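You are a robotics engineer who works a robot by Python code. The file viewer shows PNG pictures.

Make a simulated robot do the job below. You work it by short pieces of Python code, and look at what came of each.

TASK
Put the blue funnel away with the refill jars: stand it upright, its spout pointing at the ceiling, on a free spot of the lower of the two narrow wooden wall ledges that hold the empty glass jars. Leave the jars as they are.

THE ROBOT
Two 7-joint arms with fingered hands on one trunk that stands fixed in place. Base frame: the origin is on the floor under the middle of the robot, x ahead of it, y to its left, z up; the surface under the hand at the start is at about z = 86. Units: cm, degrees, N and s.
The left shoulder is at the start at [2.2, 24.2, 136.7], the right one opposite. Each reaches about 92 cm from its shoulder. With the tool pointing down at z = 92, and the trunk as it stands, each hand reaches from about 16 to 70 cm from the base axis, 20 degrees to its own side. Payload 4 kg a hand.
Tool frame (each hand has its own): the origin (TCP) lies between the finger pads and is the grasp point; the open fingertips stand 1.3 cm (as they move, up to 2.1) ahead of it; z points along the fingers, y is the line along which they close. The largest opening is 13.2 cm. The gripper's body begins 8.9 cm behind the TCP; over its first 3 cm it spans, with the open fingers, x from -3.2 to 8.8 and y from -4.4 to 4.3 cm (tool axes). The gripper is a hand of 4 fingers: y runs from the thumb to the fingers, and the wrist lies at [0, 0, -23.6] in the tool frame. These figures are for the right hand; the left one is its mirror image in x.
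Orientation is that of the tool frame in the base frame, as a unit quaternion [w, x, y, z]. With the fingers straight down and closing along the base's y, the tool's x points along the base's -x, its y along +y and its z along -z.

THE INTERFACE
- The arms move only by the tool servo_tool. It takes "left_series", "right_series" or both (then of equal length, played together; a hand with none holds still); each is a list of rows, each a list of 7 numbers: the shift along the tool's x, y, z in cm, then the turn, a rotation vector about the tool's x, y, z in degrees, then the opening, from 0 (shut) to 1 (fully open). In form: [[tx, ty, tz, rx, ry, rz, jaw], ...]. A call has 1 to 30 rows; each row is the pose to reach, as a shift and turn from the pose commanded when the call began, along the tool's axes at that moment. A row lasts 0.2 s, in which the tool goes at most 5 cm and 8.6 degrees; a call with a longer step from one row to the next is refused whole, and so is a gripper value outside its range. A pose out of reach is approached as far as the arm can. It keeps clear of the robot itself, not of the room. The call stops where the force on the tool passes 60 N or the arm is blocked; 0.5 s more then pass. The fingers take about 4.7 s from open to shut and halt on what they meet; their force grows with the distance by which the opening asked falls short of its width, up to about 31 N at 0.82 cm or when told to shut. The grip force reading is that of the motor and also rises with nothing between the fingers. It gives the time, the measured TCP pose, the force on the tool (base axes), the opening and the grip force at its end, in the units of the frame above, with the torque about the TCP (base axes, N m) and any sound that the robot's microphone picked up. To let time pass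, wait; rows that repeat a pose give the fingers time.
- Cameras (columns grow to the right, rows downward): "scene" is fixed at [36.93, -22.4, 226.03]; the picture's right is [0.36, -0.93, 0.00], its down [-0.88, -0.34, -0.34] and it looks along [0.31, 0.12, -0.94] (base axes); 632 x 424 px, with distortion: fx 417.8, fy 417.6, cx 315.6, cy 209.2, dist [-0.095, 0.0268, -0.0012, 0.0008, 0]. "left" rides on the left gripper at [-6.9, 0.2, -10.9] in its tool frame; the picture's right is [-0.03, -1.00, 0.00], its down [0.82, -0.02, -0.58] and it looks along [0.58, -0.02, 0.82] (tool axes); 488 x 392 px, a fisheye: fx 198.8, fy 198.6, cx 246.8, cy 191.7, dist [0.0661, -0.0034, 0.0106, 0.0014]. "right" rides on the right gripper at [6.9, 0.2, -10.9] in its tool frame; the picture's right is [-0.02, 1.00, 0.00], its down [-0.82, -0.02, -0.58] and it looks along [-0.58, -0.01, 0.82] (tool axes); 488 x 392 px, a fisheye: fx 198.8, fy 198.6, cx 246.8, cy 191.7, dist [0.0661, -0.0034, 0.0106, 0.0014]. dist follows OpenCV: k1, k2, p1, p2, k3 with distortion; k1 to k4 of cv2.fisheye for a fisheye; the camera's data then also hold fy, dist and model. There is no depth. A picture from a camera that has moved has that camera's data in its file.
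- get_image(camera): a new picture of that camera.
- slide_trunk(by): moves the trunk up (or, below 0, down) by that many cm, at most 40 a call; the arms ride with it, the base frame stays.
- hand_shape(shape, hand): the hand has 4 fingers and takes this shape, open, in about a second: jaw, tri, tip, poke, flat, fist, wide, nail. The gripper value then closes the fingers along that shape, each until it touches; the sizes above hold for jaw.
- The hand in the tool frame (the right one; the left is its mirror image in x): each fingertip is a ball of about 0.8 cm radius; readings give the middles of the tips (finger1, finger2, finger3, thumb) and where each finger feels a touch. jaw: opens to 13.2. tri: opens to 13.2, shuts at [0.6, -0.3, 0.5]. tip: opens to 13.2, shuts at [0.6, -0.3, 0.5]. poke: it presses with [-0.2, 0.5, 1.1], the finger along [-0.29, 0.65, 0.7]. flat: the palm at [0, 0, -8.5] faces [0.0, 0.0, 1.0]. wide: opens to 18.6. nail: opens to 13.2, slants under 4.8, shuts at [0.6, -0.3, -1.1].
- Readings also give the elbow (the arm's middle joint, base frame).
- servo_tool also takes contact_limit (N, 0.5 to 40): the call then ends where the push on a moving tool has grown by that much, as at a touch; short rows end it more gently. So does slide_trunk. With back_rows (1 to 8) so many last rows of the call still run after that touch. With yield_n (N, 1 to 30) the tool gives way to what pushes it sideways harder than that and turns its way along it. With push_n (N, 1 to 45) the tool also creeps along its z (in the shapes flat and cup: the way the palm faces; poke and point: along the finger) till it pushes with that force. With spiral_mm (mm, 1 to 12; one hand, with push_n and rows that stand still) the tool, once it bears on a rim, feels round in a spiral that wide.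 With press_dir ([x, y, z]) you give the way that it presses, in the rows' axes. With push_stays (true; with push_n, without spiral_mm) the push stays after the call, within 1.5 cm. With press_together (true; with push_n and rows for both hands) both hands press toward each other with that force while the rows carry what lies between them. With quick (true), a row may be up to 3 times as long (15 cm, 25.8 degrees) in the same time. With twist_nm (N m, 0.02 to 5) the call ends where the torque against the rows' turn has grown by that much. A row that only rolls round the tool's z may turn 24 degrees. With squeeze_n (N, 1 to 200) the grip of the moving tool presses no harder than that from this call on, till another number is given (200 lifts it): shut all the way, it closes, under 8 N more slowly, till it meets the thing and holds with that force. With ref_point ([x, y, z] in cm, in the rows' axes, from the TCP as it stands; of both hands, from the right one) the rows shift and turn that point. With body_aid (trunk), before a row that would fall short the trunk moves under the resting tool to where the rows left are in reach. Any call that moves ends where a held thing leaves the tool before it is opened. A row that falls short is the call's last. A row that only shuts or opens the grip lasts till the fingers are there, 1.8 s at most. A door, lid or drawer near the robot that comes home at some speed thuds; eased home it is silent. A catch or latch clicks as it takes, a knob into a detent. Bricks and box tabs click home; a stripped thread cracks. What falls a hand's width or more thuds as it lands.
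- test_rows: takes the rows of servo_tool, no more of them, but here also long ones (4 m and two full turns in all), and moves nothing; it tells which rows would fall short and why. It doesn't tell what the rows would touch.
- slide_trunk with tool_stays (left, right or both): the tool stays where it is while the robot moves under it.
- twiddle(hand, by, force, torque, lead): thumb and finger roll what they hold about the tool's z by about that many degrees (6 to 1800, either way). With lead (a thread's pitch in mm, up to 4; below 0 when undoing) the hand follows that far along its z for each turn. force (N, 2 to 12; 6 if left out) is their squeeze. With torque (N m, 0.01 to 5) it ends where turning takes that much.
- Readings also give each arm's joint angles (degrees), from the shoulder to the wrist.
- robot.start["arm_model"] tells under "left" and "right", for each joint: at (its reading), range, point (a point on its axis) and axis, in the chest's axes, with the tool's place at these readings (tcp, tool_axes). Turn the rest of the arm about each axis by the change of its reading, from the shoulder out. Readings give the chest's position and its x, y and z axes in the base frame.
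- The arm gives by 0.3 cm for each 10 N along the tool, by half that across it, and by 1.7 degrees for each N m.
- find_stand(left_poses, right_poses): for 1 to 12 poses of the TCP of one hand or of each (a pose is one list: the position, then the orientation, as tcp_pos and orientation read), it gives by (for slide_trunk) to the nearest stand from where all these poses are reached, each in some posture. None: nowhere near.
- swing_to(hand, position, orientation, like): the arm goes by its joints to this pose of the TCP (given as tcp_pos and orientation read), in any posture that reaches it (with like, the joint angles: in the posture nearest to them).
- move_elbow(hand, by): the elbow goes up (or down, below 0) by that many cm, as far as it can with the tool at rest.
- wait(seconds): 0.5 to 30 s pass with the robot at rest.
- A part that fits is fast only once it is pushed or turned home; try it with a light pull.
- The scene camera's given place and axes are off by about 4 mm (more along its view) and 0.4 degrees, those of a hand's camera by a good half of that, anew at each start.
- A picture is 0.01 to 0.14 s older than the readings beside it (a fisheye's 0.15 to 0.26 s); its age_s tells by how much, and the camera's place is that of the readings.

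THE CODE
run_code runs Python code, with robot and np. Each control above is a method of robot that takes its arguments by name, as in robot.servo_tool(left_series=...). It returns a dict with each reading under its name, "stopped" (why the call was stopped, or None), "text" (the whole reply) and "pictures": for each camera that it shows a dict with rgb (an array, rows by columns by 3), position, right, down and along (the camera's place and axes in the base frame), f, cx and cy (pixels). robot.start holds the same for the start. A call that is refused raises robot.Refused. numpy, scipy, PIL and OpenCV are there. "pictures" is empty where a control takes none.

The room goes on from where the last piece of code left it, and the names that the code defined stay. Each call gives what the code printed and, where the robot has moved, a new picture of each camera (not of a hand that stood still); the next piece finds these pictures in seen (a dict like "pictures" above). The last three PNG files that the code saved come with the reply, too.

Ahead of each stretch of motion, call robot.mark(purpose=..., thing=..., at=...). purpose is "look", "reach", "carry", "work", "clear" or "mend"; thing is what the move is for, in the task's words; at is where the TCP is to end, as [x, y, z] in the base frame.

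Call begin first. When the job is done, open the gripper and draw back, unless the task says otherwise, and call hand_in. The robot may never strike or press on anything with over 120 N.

Request:
begin()

```text
The code runs in /workdir/runs/start0.
time: 0.0
left_tcp_pos: [39.78, 2.73, 155.12]
left_orientation: [0.0, 0.0, 1.0, -0.001]
left_force: [-0.3, -0.7, 0.9]
left_wrist_torque: [0.02, -0.03, -0.02]
left_opening: 13.19
left_gripper_force: 0.0
left_shape: jaw
left_fingertips: [[-1.78, 7.36, 0.5], [1.79, 7.38, 0.55], [1.81, -7.41, 0.55], [-1.75, -7.38, 0.45]]
left_joint angles: [142.2, 10.6, -96.2, 66.1, -43.1, 112.4, -27.5]
left_elbow: [24.12, 27.93, 164.17]
right_tcp_pos: [35.43, -37.99, 158.93]
right_orientation: [0.0, 0.0, 1.0, 0.0]
right_force: [-0.1, 0.2, 0.4]
right_wrist_torque: [0.0, 0.0, 0.03]
right_opening: 13.18
right_gripper_force: 0.0
right_shape: jaw
right_fingertips: [[1.86, 7.39, 0.53], [-1.77, 7.38, 0.48], [-1.72, -7.41, 0.48], [1.83, -7.37, 0.57]]
right_joint angles: [-3.6, 146.7, 26.9, 72.8, -35.0, 114.9, 102.7]
right_elbow: [7.23, -42.55, 166.56]
trunk travel left (down, up): [-59.2, 16.3]
chest position: [0.19, 0.02, 136.47]
chest axes: [[1.0, 0.0004, -0.0083], [-0.0004, 1.0, 0.0], [0.0083, 0.0, 1.0]]
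at 0 s; pictures: scene, right, left
```

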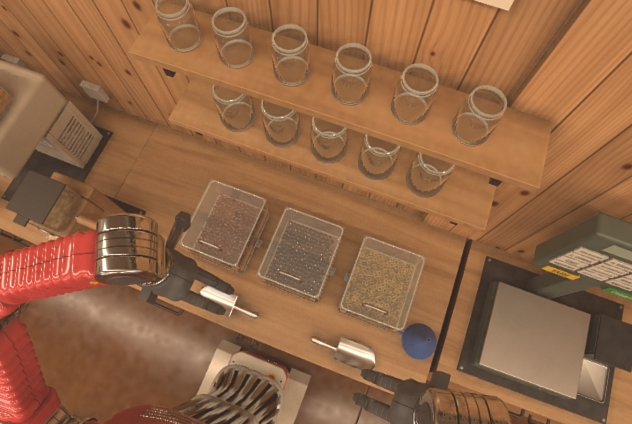

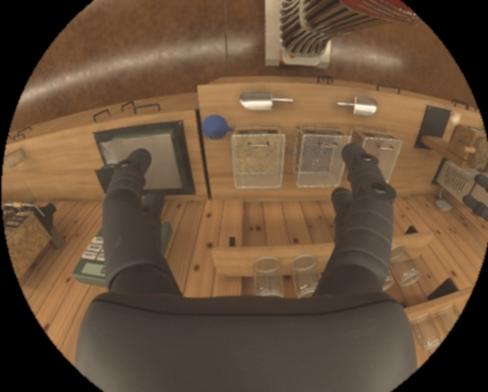

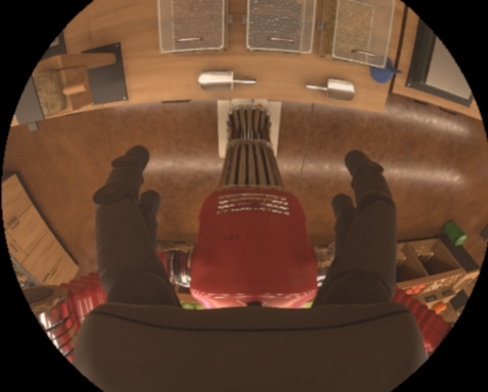

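```python
import cv2
from PIL import Image
S=robot.start
print(S.keys())
for k,p in S['pictures'].items():
    print(k,{a:b for a,b in p.items() if a!='rgb'})
print(S['arm_model'])
def save(p,name,box=None,sc=3):
    im=p['rgb'] if isinstance(p,dict) else p
    if box: im=im[box[1]:box[3],box[0]:box[2]]
    im=cv2.resize(im,None,fx=sc,fy=sc,interpolation=cv2.INTER_CUBIC)
    Image.fromarray(im).save(name)
save(S['pictures']['scene'],'a.png',None,2.5)
save(S['pictures']['right'],'b.png',None,3)
save(S['pictures']['scene'],'c.png',(380,300,460,380),10)
```

```text
dict_keys(['stopped', 'text', 'time', 'left_tcp_pos', 'left_orientation', 'left_force', 'left_wrist_torque', 'left_opening', 'left_gripper_force', 'left_shape', 'left_fingertips', 'left_joint angles', 'left_elbow', 'right_tcp_pos', 'right_orientation', 'right_force', 'right_wrist_torque', 'right_opening', 'right_gripper_force', 'right_shape', 'right_fingertips', 'right_joint angles', 'right_elbow', 'trunk travel left (down, up)', 'chest position', 'chest axes', 'pictures', 'arm_model'])
scene {'position': array([ 36.93, -22.4 , 226.03]), 'right': array([ 0.3633, -0.9317,  0.    ]), 'down': array([-0.8772, -0.342 , -0.3371]), 'along': array([ 0.3141,  0.1225, -0.9415]), 'f': 417.8, 'cx': 315.6, 'cy': 209.2, 'fy': 417.6, 'dist': array([-0.095 ,  0.0268, -0.0012,  0.0008,  0.    ]), 'model': 'radial', 'age_s': 0.107}
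right {'position': array([ 28.59, -37.7 , 169.79]), 'right': array([2.450e-02, 9.997e-01, 1.000e-04]), 'down': array([ 0.8161, -0.0201,  0.5775]), 'along': array([ 0.5773, -0.014 , -0.8164]), 'f': 198.8, 'cx': 246.8, 'cy': 191.7, 'fy': 198.6, 'dist': array([ 0.0661, -0.0034,  0.0106,  0.0014]), 'model': 'fisheye', 'age_s': 0.246}
left {'position': array([ 46.77,   2.94, 166.05]), 'right': array([ 2.790e-02, -9.996e-01, -1.000e-04]), 'down': array([-0.8156, -0.0228,  0.5782]), 'along': array([-0.578 , -0.016 , -0.8159]), 'f': 198.8, 'cx': 246.8, 'cy': 191.7, 'fy': 198.6, 'dist': array([ 0.0661, -0.0034,  0.0106,  0.0014]), 'model': 'fisheye', 'age_s': 0.228}
{'left': {'at': [142.25, 10.58, -96.25, 66.08, -43.06, 112.44, -27.51], 'range': [[-66.0, 170.0], [-23.0, 147.0], [-147.0, 147.0], [2.0, 144.0], [-164.0, 164.0], [-115.0, 115.0], [-172.0, 172.0]], 'point': [[1.92, 17.05, 0.15], [1.92, 24.24, 0.15], [8.3, 26.19, 8.4], [23.79, 27.72, 27.88], [29.67, 20.91, 34.02], [39.1, 2.74, 42.59], [39.15, 2.74, 37.09]], 'axis': [[0.0, -1.0, 0.0], [-0.791, 0.0, 0.6118], [-0.6014, -0.1836, -0.7776], [0.7741, 0.1069, -0.6239], [-0.4246, 0.8187, -0.3865], [0.8862, 0.4633, 0.0079], [-0.0094, 0.0009, 1.0]], 'slides': [False, False, False, False, False, False, False], 'tcp': [39.32, 2.72, 18.96], 'tool_axes': [[-1.0, -0.0016, -0.0094], [-0.0016, 1.0, -0.0009], [0.0094, -0.0009, -1.0]]}, 'right': {'at': [-3.65, 146.72, 26.89, 72.83, -35.01, 114.94, 102.7], 'range': [[-66.0, 170.0], [-23.0, 147.0], [-147.0, 147.0], [2.0, 144.0], [-164.0, 164.0], [-115.0, 115.0], [-172.0, 172.0]], 'point': [[1.92, -17.04, 0.15], [1.92, -24.23, 0.15], [2.48, -30.05, 9.0], [6.57, -42.47, 30.24], [15.11, -42.35, 37.01], [34.66, -37.93, 46.54], [34.71, -37.93, 41.04]], 'axis': [[0.0, -1.0, 0.0], [-0.998, 0.0, 0.063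], [0.0527, -0.5487, 0.8344], [-0.4205, 0.7456, 0.5169], [0.881, 0.1993, 0.4292], [-0.2199, 0.9755, -0.0015], [0.0085, 0.0004, -1.0]], 'slides': [False, False, False, False, False, False, False], 'tcp': [34.86, -37.92, 22.9], 'tool_axes': [[-1.0, 0.0, -0.0085], [0.0, 1.0, 0.0004], [0.0085, 0.0004, -1.0]]}}
at 0 s; pictures: a.png, b.png, c.png
```

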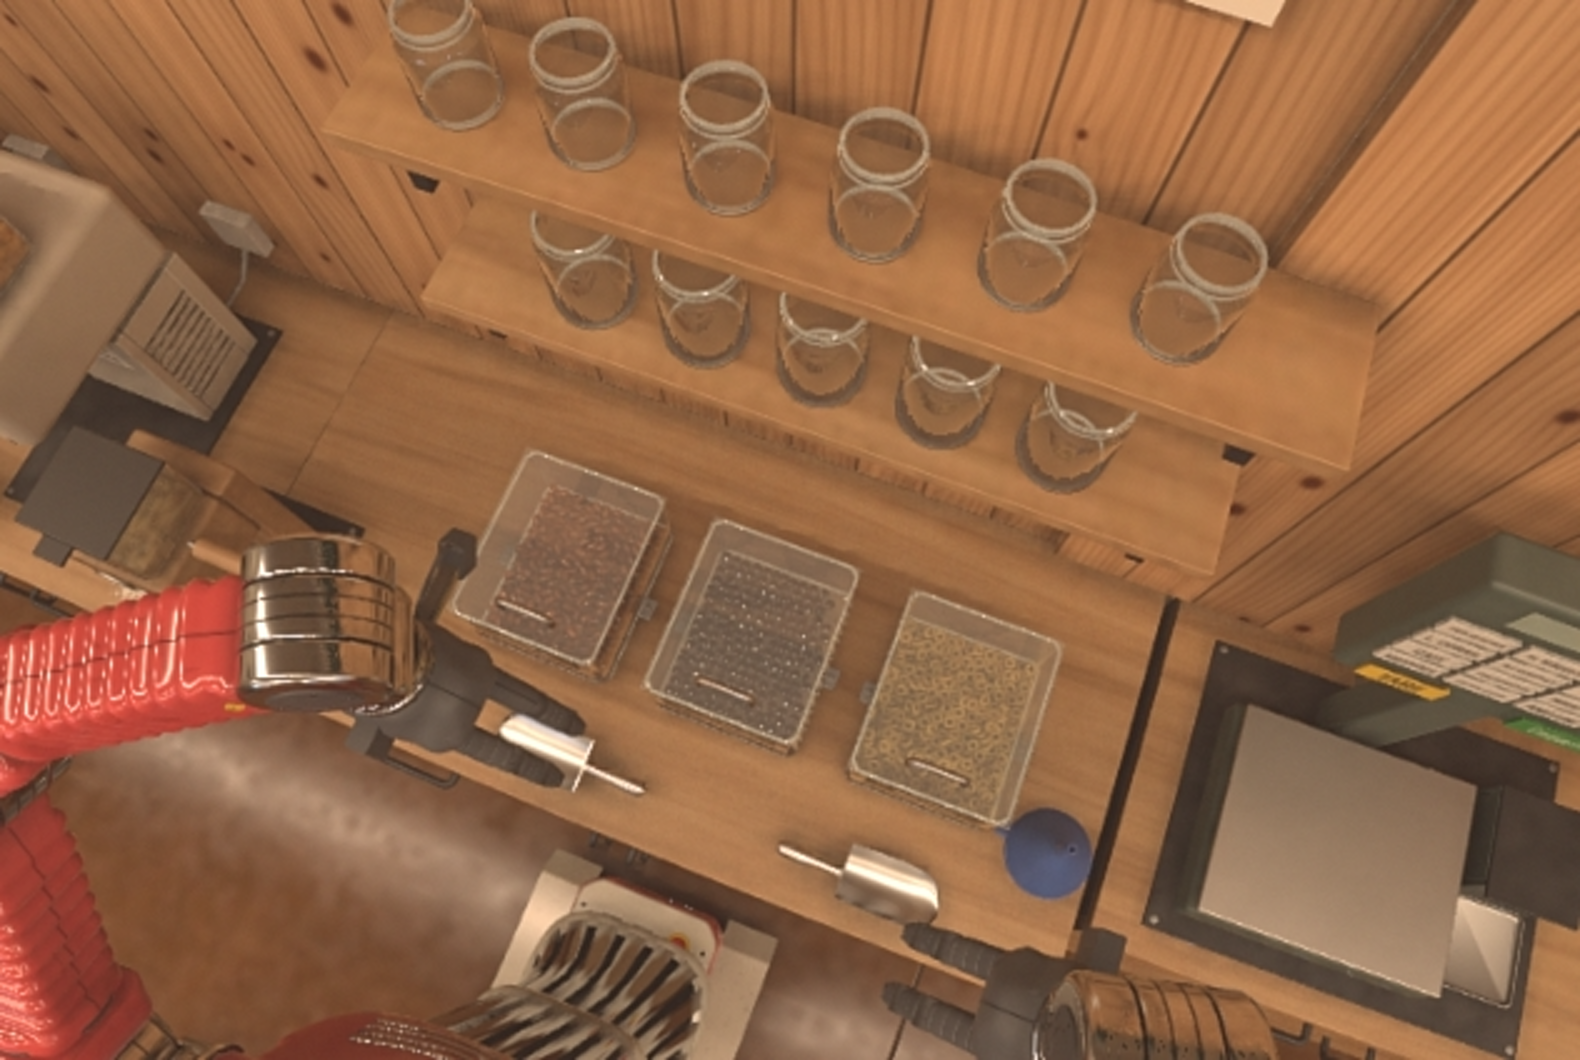

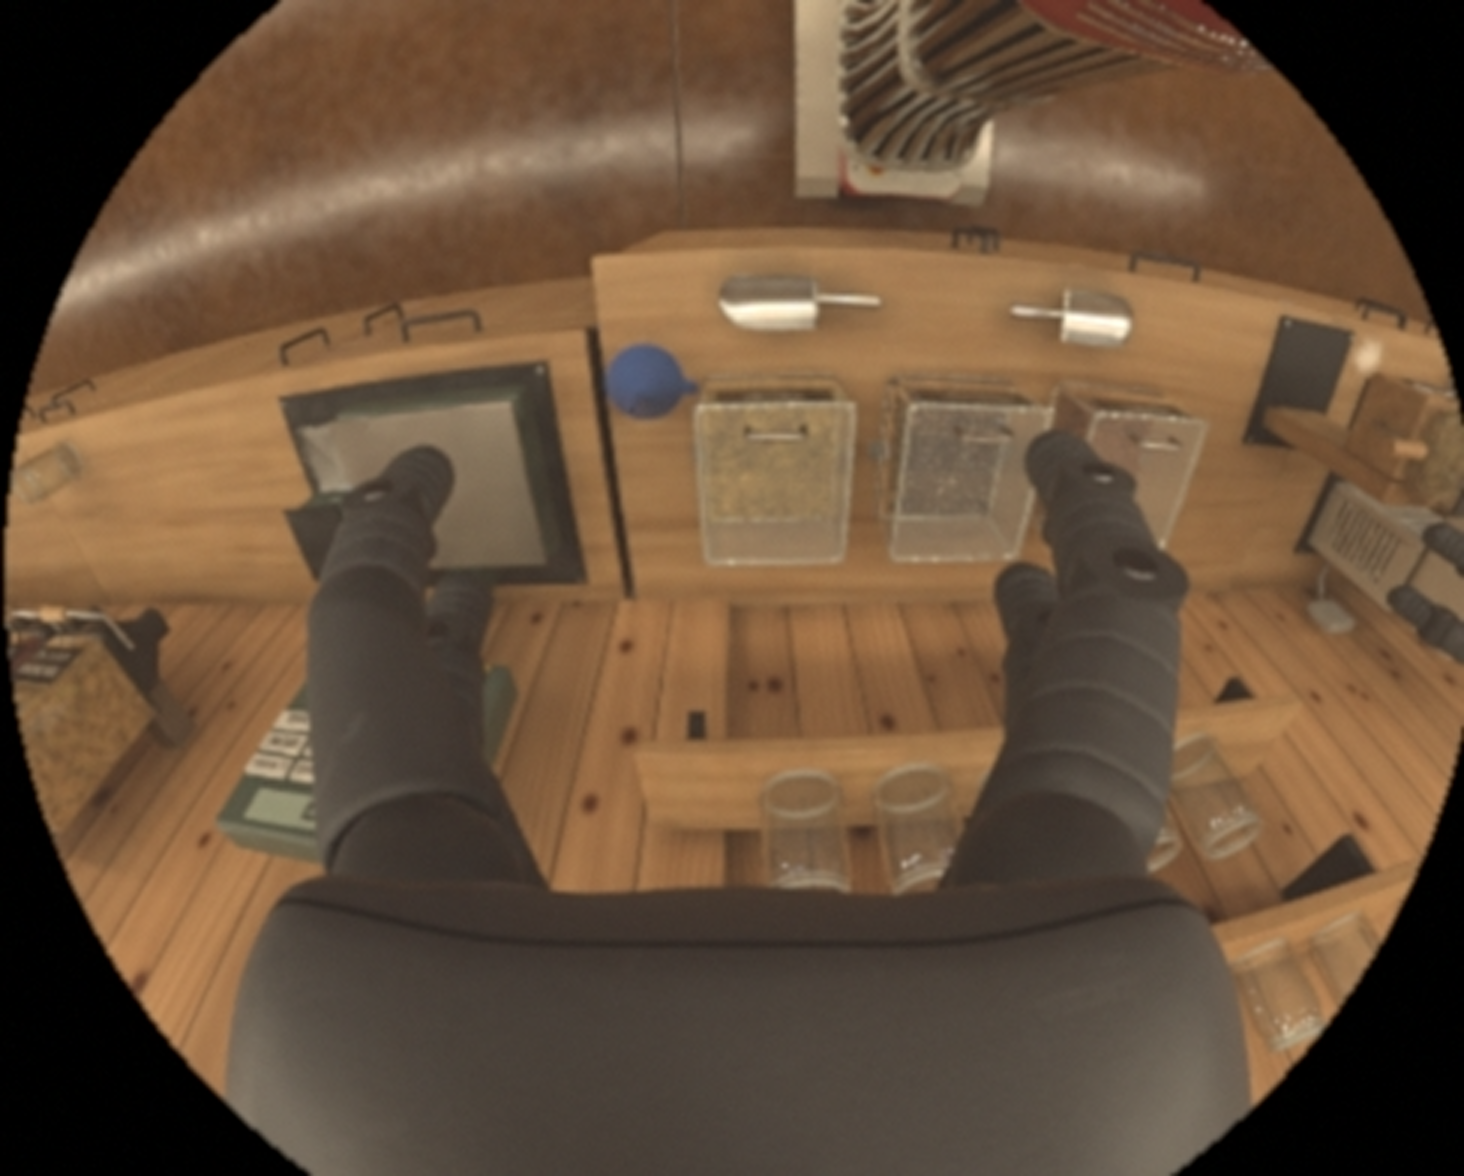

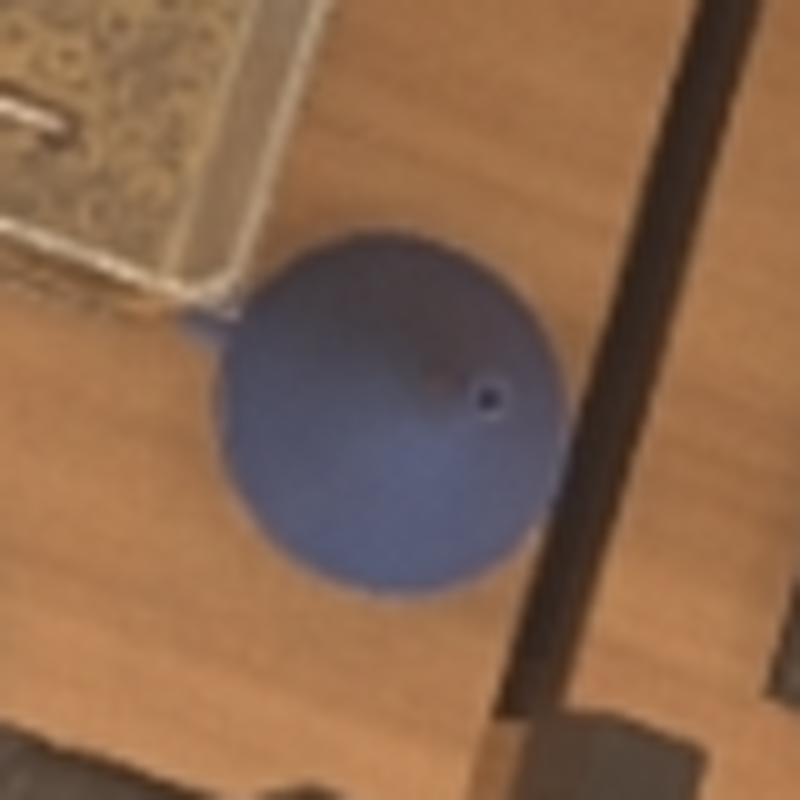

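```python
def ray(p,u,v):
    K=np.array([[p['f'],0,p['cx']],[0,p['fy'],p['cy']],[0,0,1.]])
    pt=np.array([[[u,v]]],float)
    if p['model']=='fisheye': x,y=cv2.fisheye.undistortPoints(pt,K,np.array(p['dist']))[0,0]
    else: x,y=cv2.undistortPoints(pt,K,np.array(p['dist']))[0,0]
    d=x*p['right']+y*p['down']+p['along']
    return np.array(p['position']),d/np.linalg.norm(d)
def proj(p,P):
    P=np.atleast_2d(np.array(P,float))-p['position']
    Q=np.stack([P@p['right'],P@p['down'],P@p['along']],1)
    K=np.array([[p['f'],0,p['cx']],[0,p['fy'],p['cy']],[0,0,1.]])
    if p['model']=='fisheye':
        r=np.hypot(Q[:,0],Q[:,1]); th=np.arctan2(r,Q[:,2]); k=p['dist']
        td=th*(1+k[0]*th**2+k[1]*th**4+k[2]*th**6+k[3]*th**8)
        return np.stack([p['cx']+p['f']*td*Q[:,0]/r,p['cy']+p['fy']*td*Q[:,1]/r],1)
    return cv2.projectPoints(Q,np.zeros(3),np.zeros(3),K,np.array(p['dist']))[0][:,0]
def onz(p,u,v,z):
    o,d=ray(p,u,v); return o+d*(z-o[2])/d[2]
def tri(*obs):
    A=np.zeros((3,3));b=np.zeros(3);R=[ray(*o) for o in obs]
    for o,d in R:
        M=np.eye(3)-np.outer(d,d);A+=M;b+=M@o
    X=np.linalg.solve(A,b)
    return X.round(2),[round(float(np.linalg.norm(np.cross(X-o,d))),2) for o,d in R]
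sc,rr,ll=[S['pictures'][k] for k in('scene','right','left')]
save(rr,'a.png',(190,100,260,160),12)
save(ll,'b.png',(350,40,420,110),12)
save(rr,'c.png',(190,200,340,310),8)
def c(u,s): return (u+.5)/s-.5
print('counter corner',tri((sc,c(1068,2.5),c(972,2.5)),(rr,c(593,3),c(257,3))))
print('lower ledge front right',tri((sc,c(1214,2.5),c(571,2.5)),(rr,c(637,3),c(752,3))))
print('lower ledge front left',tri((sc,c(423,2.5),c(297,2.5)),(rr,c(1303,3),c(706,3))))
print('scoop end',tri((sc,c(780,2.5),c(848,2.5)),(rr,c(880,3),c(301,3)),(ll,306,86)))
print('funnel',onz(sc,380+39.1-.5,300+41.3-.5,86),onz(rr,c(644,3),c(381,3),86))
print([onz(sc,380+u/10-.5,300+v/10-.5,86) for u,v in[(213,410),(570,420),(390,229),(395,597)]])
```

```text
counter corner (array([ 42.04, -79.71,  -0.43]), [1.38, 1.38])
lower ledge front right (array([ 79.28, -50.12, 130.3 ]), [0.03, 0.03])
lower ledge front left (array([ 78.17,  35.21, 131.71]), [0.17, 0.17])
scoop end (array([ 41.4 , -19.39,  88.76]), [0.22, 0.3, 0.39])
funnel [ 53.48805772 -51.77685082  86.        ] [ 53.07842046 -52.30763865  86.        ]
[array([ 51.53409201, -46.30484091,  86.        ]), array([ 55.32834087, -57.34584216,  86.        ]), array([ 59.09339331, -49.99870632,  86.        ]), array([ 48.03913165, -53.61807884,  86.        ])]
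at 0 s; pictures: a.png, b.png, c.png
```

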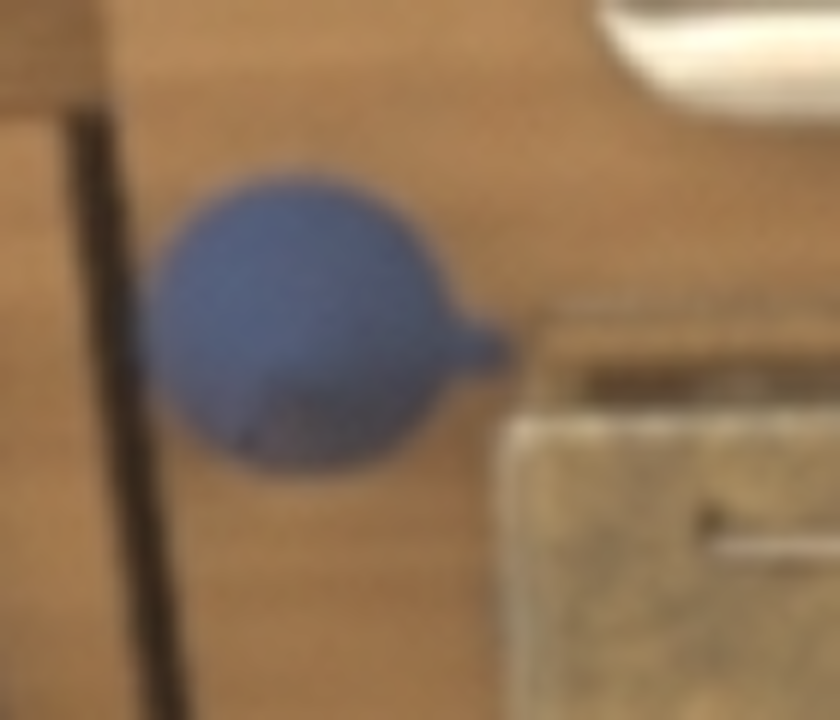

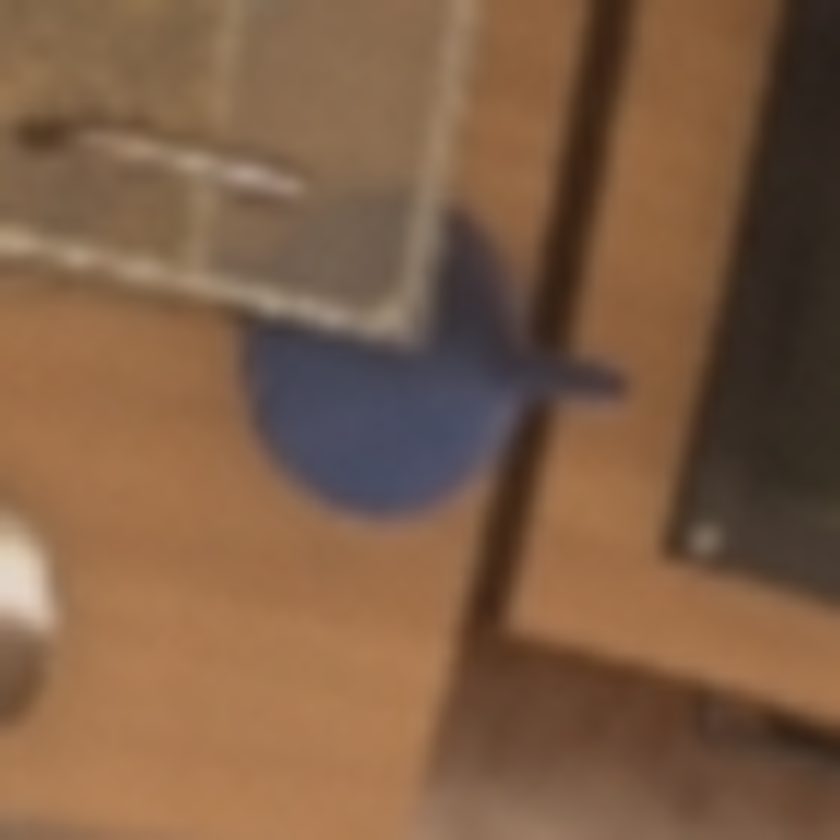

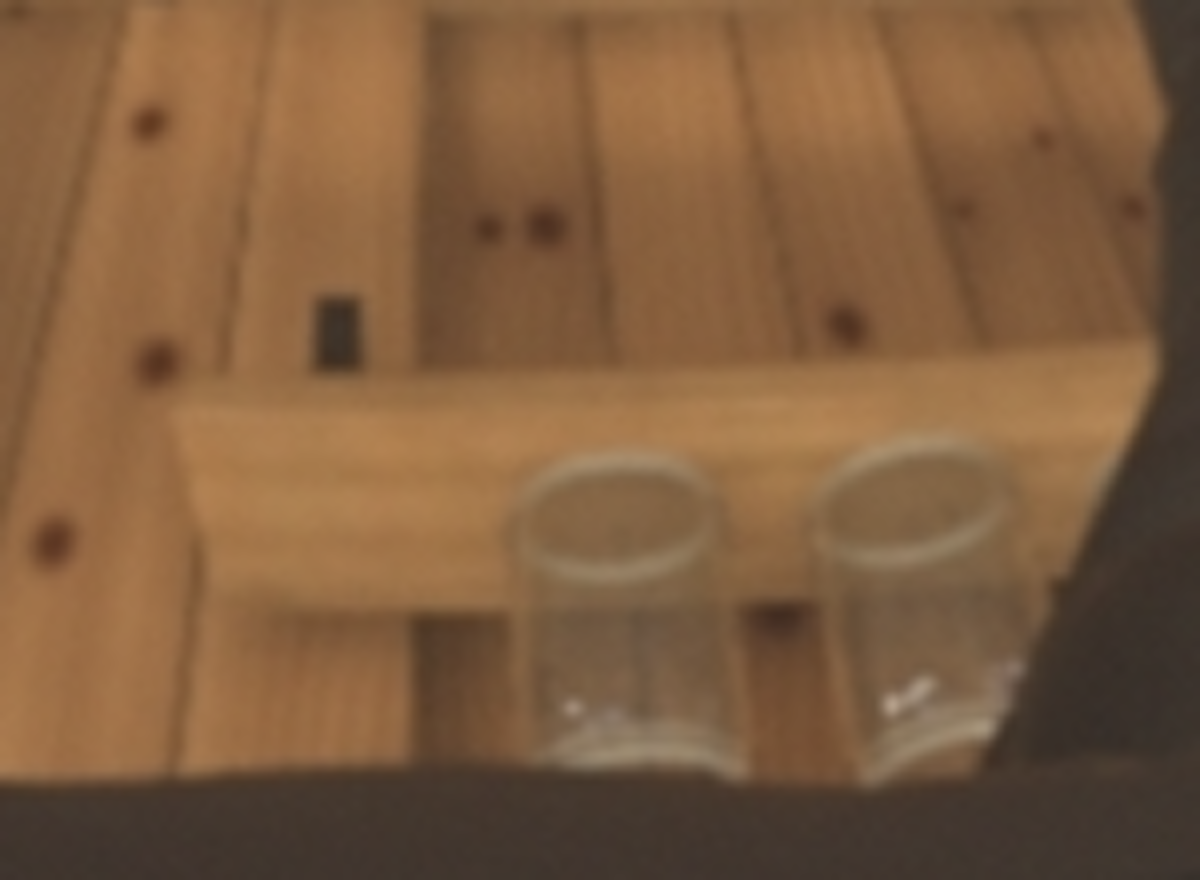

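```python
def cc(x0,y0,s,u,v): return (x0+(u+.5)/s-.5,y0+(v+.5)/s-.5)
print('tip',tri((sc,*cc(380,300,10,487,398)),(ll,*cc(350,40,12,620,384))))
print('tip3',tri((sc,*cc(380,300,10,487,398)),(ll,*cc(350,40,12,620,384)),(rr,*cc(190,100,12,243,440))))
print('base',tri((sc,*cc(380,300,10,391,413)),(ll,*cc(350,40,12,382,355)),(rr,*cc(190,100,12,298,326))))
print('bin top near right corner',tri((sc,*cc(380,300,10,232,315)),(ll,*cc(350,40,12,415,340)),(rr,*cc(190,100,12,505,420))))
print('bin far right corner',tri((sc,c(1061,2.5),c(645,2.5)),(rr,c(703,3),c(563,3))))
print('tab',onz(rr,*cc(190,100,12,517,352),87))
for z in(130,131,132):
    print(z,'ledge FR',onz(rr,*cc(190,200,8,172,408),z),'BR',onz(rr,*cc(190,200,8,215,605),z),'jar',[onz(rr,*cc(190,200,8,u,v),z).round(1) for u,v in[(515,518),(722,510),(615,452),(620,582)]])
save(sc,'a.png',(390,70,570,260),6)
save(rr,'b.png',(370,200,488,370),7)
save(sc,'c.png',(110,0,290,170),6)
```

```text
tip (array([ 53.17, -51.6 ,  99.02]), [0.18, 0.18])
tip3 (array([ 53.19, -52.01,  98.41]), [0.35, 0.16, 0.24])
base (array([ 53.23, -52.13,  85.51]), [0.38, 0.31, 0.24])
bin top near right corner (array([ 52.71, -43.85,  99.02]), [0.26, 0.16, 0.11])
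bin far right corner (array([ 77.32, -44.07,  97.12]), [0.48, 0.48])
tab [ 54.12925693 -44.36084573  87.        ]
130 ledge FR [ 79.77479087 -50.5078267  130.        ] BR [ 95.11340961 -50.79974788 130.        ] jar [array([ 87.7, -36.7, 130. ]), array([ 87.6, -27.6, 130. ]), array([ 83. , -32.5, 130. ]), array([ 93.3, -31.8, 130. ])]
131 ledge FR [ 78.48841764 -50.18594114 131.        ] BR [ 93.44154709 -50.47052577 131.        ] jar [array([ 86.2, -36.7, 131. ]), array([ 86.2, -27.9, 131. ]), array([ 81.7, -32.6, 131. ]), array([ 91.7, -32. , 131. ])]
132 ledge FR [ 77.20204441 -49.86405557 132.        ] BR [ 91.76968457 -50.14130366 132.        ] jar [array([ 84.8, -36.7, 132. ]), array([ 84.7, -28.1, 132. ]), array([ 80.3, -32.8, 132. ]), array([ 90. , -32.1, 132. ])]
at 0 s; pictures: a.png, b.png, c.png
```

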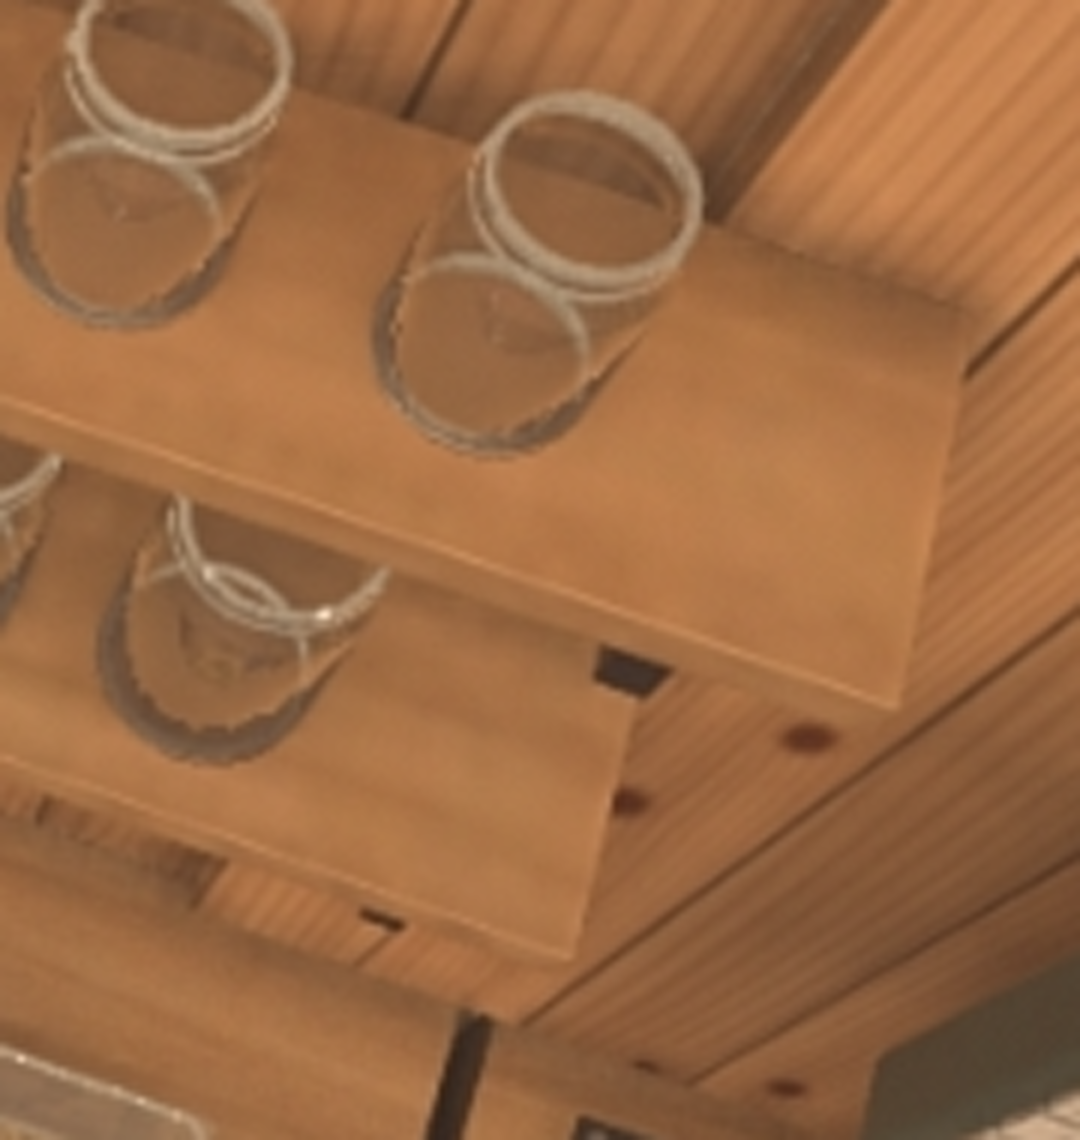

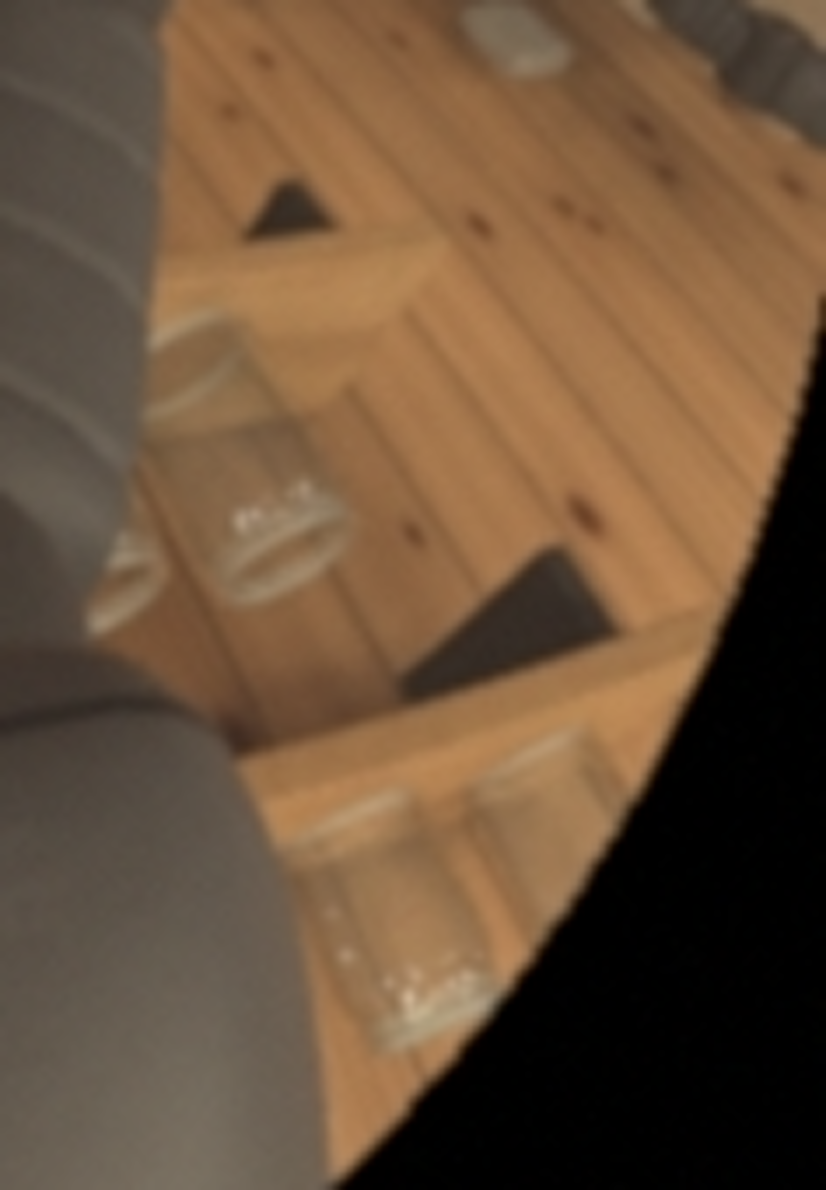

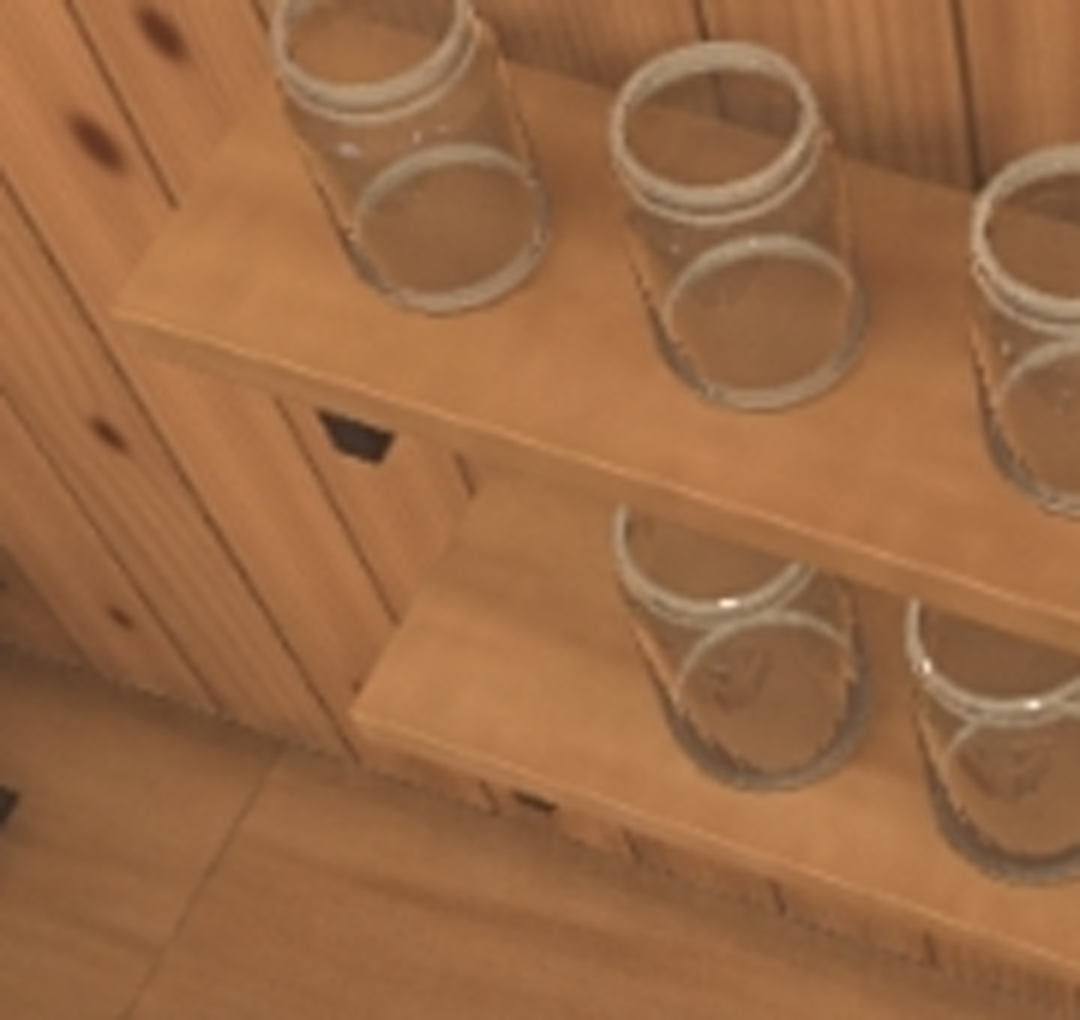

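```python
def onx(p,u,v,x):
    o,d=ray(p,u,v); return o+d*(x-o[0])/d[0]
print('lowFR',tri((sc,*cc(390,70,6,574,958)),(rr,*cc(190,200,8,172,408))))
print('lowFL',tri((sc,*cc(110,0,6,353,713)),(rr,*cc(370,200,7,452,238))))
for x in(78,79):
    print('upFR',onx(sc,*cc(390,70,6,899,707),x),'upFL',onx(sc,*cc(110,0,6,115,312),x),'rr up edge',onx(rr,*cc(370,200,7,500,715),x),onx(rr,*cc(370,200,7,500,673),x))
print('bracket',onx(sc,*cc(390,70,6,596,680),93.5),onx(sc,*cc(390,70,6,648,697),93.5), onx(rr,*cc(370,200,7,555,545),93.5))
print('jar sc',[onz(sc,*cc(390,70,6,u,v),131).round(1) for u,v in[(98,650),(210,765),(305,710)]])
print('jar left sc',[onz(sc,*cc(110,0,6,u,v),131).round(1) for u,v in[(672,720),(765,790),(872,680)]])
save(sc,'a.png',(470,190,632,424),5)
save(rr,'b.png',(60,110,210,300),6)
```

```text
lowFR (array([ 78.8 , -50.17, 130.73]), [0.09, 0.09])
lowFL (array([ 78.32,  35.86, 131.  ]), [0.01, 0.01])
upFR [ 78.         -49.61009416 158.33575168] upFL [ 78.          35.36490936 157.7704738 ] rr up edge [ 78.          17.31916658 157.06466626] [ 78.          18.65081889 155.33626614]
upFR [ 79.         -50.27262385 156.68748656] upFL [ 79.          36.77140825 156.10844492] rr up edge [ 79.          18.43268948 156.80712054] [ 79.          19.79129286 155.04373965]
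bracket [ 93.5        -49.24216416 126.51995569] [ 93.5        -51.57840921 126.63348775] [ 93.5         46.86744553 144.3290887 ]
jar sc [array([ 84.5, -28. , 131. ]), array([ 81.3, -33.8, 131. ]), array([ 85.1, -36.8, 131. ])]
jar left sc [array([ 83. ,  22.3, 131. ]), array([ 81.3,  16.9, 131. ]), array([ 88.1,  14.8, 131. ])]
at 0 s; pictures: a.png, b.png
```

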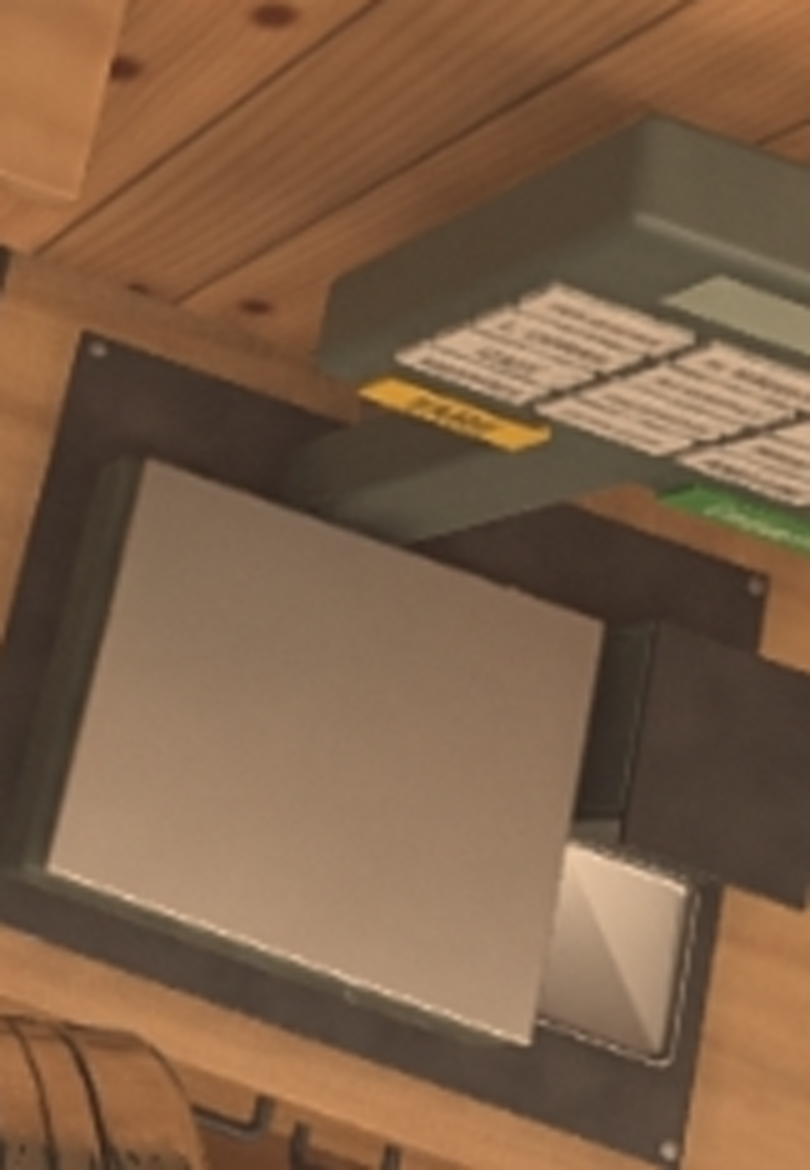

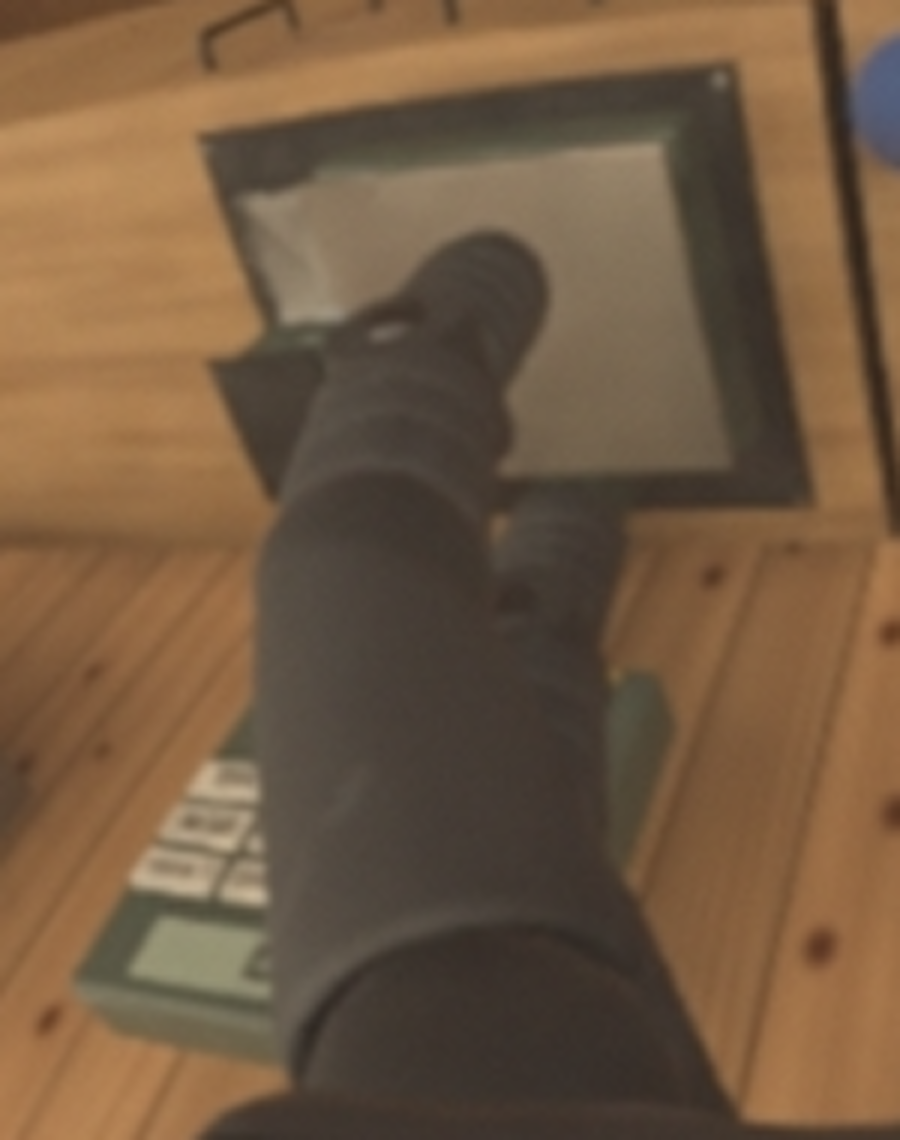

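```python
print('up left bracket',tri((sc,*cc(110,0,6,330,445)),(rr,*cc(370,200,7,562,545))),tri((sc,*cc(110,0,6,380,463)),(rr,*cc(370,200,7,540,548))))
print('low right bracket',tri((sc,*cc(390,70,6,360,917)),(rr,*cc(190,200,8,362,297))),tri((sc,*cc(390,70,6,397,932)),(rr,*cc(190,200,8,316,297))))
for x in(80,81,82,83): print(x,onx(sc,*cc(390,70,6,596,680),x),onx(sc,*cc(390,70,6,648,697),x))
print('display',tri((sc,*cc(470,190,5,320,372)),(rr,*cc(60,110,6,650,670))))
print('plate',tri((sc,*cc(470,190,5,48,868)),(rr,*cc(60,110,6,662,143))))
print('spout base',onx(ll,*cc(350,40,12,520,368),53.2))
for z in (86,88,90,92,93,94,96,99): print(z,(proj(ll,[53.2,-51.8,z])-[350,40]+.5)*12)
from scipy.spatial.transform import Rotation as Ro, Slerp
from scipy.optimize import least_squares
AM=S['arm_model']['right']
def fk(q,ch=None):
    ch=ch or S
    R=np.eye(3);t=np.zeros(3);pts=[]
    for i in range(7):
        a=np.array(AM['axis'][i]);a/=np.linalg.norm(a);p=np.array(AM['point'][i])
        pts.append(R@p+t)
        Ri=Ro.from_rotvec(a*np.radians(q[i]-AM['at'][i])).as_matrix()
        t=R@(p-Ri@p)+t;R=R@Ri
    C=np.array(ch['chest axes']).T;c0=np.array(ch['chest position'])
    return C@(R@AM['tcp']+t)+c0, C@R@np.array(AM['tool_axes']).T, np.array(pts)@C.T+c0
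print(fk(AM['at']))
def Rt(psi,p,up):
    psi,p=np.radians([psi,p])
    z=np.array([np.cos(psi)*np.cos(p),np.sin(psi)*np.cos(p),-np.sin(p)])
    y=np.array([-np.sin(psi),np.cos(psi),0])*(-1 if up else 1)
    return np.stack([np.cross(y,z),y,z],1)
def quat(R):
    q=Ro.from_matrix(R).as_quat();return [float(q[3]),*map(float,q[:3])]
def Rq(q): return Ro.from_quat([*q[1:],q[0]]).as_matrix()
for up in(0,1):
  for p in (10,20):
    A=[53.2,-52,96.5]+quat(Rt(-25,p,up));B=[85,-44,142]+quat(Rt(12,p,up))
    print(up,p,[robot.find_stand(right_poses=x)['text'] for x in([A],[B],[A,B])])
```

```text
up left bracket (array([ 80.6 ,  31.01, 149.4 ]), [0.29, 0.29]) (array([ 80.43,  28.93, 149.33]), [0.13, 0.13])
low right bracket (array([ 80.5 , -43.02, 123.27]), [0.11, 0.11]) (array([ 80.46, -44.88, 123.24]), [0.26, 0.26])
80 [ 80.         -42.83648595 150.26727049] [ 80.         -44.6152039  150.35370899]
81 [ 81.         -43.31098063 148.50821013] [ 81.         -45.13099688 148.59665556]
82 [ 82.         -43.78547532 146.74914978] [ 82.         -45.64678987 146.83960214]
83 [ 83.         -44.25997    144.99008942] [ 83.         -46.16258285 145.08254871]
display (array([ 80.62, -69.98, 115.41]), [0.21, 0.21])
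plate (array([ 52.86, -70.32,  92.14]), [0.11, 0.11])
spout base [ 53.2        -53.04697627  92.05355164]
86 [[385.05939659 346.65963579]]
88 [[418.5912947  350.71504694]]
90 [[453.39766392 355.06921731]]
92 [[489.54462909 359.74627605]]
93 [[508.14262166 362.2140065 ]]
94 [[527.10244919 364.77248367]]
96 [[566.1458138  370.17642698]]
99 [[627.67142336 379.05943221]]
(array([ 35.255238, -37.886056, 159.080662]), array([[-1.00007055e+00, -3.96680000e-04,  1.99840000e-04],
       [-4.00000000e-04,  1.00000000e+00,  4.03400000e-04],
       [-2.00000000e-04,  4.00000000e-04, -1.00007055e+00]]), array([[  2.118061, -17.019232, 136.604064],
       [  2.120937, -24.209232, 136.604064],
       [  2.75672 , -30.029008, 145.449416],
       [  7.02798 , -42.447372, 166.655469],
       [ 15.624123, -42.323956, 173.354587],
       [ 35.251454, -37.896136, 182.722322],
       [ 35.255804, -37.896116, 177.221907]]))
0 10 ['by: 0.0', 'by: None', 'by: None']
0 20 ['by: 0.0', 'by: None', 'by: None']
1 10 ['by: 0.0', 'by: None', 'by: None']
1 20 ['by: 0.0', 'by: None', 'by: None']
at 0 s; pictures: scene
```

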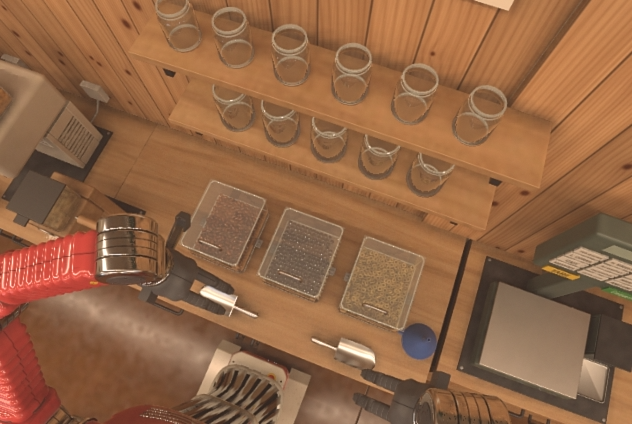

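```python
for up in(0,1):
  for p in (0,10,20):
    print(up,p,[(psi,robot.find_stand(right_poses=[[85,-44,141.5]+quat(Rt(psi,p,up))])['text']) for psi in(-30,-20,-10,-5,0,5,10)])
lo,hi=np.array(AM['range']).T
def ik(P,R,q0,ch=None,w=0.002):
    def f(q):
        p,r,_=fk(q,ch)
        return np.r_[p-P,20*Ro.from_matrix(r@R.T).as_rotvec(),w*(q-q0)]
    s=least_squares(f,np.clip(q0,lo+1,hi-1),bounds=(lo,hi))
    return s.x,np.linalg.norm(s.fun[:6])
for e in(2,10,20,30,40):
    q=np.array(AM['at']);q[3]=e;_,_,pts=fk(q);print(e,np.linalg.norm(pts[5]-pts[1]))
```

```text
0 0 [(-30, 'by: 0.0'), (-20, 'by: 0.0'), (-10, 'by: 0.0'), (-5, 'by: 0.0'), (0, 'by: 0.0'), (5, 'by: 0.0'), (10, 'by: 0.0')]
0 10 [(-30, 'by: 0.0'), (-20, 'by: 0.0'), (-10, 'by: 0.0'), (-5, 'by: 0.0'), (0, 'by: 0.0'), (5, 'by: 0.0'), (10, 'by: 10.0')]
0 20 [(-30, 'by: 10.0'), (-20, 'by: 10.0'), (-10, 'by: 10.0'), (-5, 'by: 10.0'), (0, 'by: 10.0'), (5, 'by: 10.0'), (10, 'by: None')]
1 0 [(-30, 'by: 0.0'), (-20, 'by: 0.0'), (-10, 'by: 0.0'), (-5, 'by: 0.0'), (0, 'by: 0.0'), (5, 'by: 0.0'), (10, 'by: 0.0')]
1 10 [(-30, 'by: 0.0'), (-20, 'by: 0.0'), (-10, 'by: 0.0'), (-5, 'by: 0.0'), (0, 'by: 0.0'), (5, 'by: 0.0'), (10, 'by: 10.0')]
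1 20 [(-30, 'by: 10.0'), (-20, 'by: 10.0'), (-10, 'by: 10.0'), (-5, 'by: 10.0'), (0, 'by: 10.0'), (5, 'by: 10.0'), (10, 'by: None')]
2 68.10483442841422
10 68.28663385767314
20 68.04682800472365
30 67.28996544787087
40 66.0218312364937
at 0 s; pictures: scene
```

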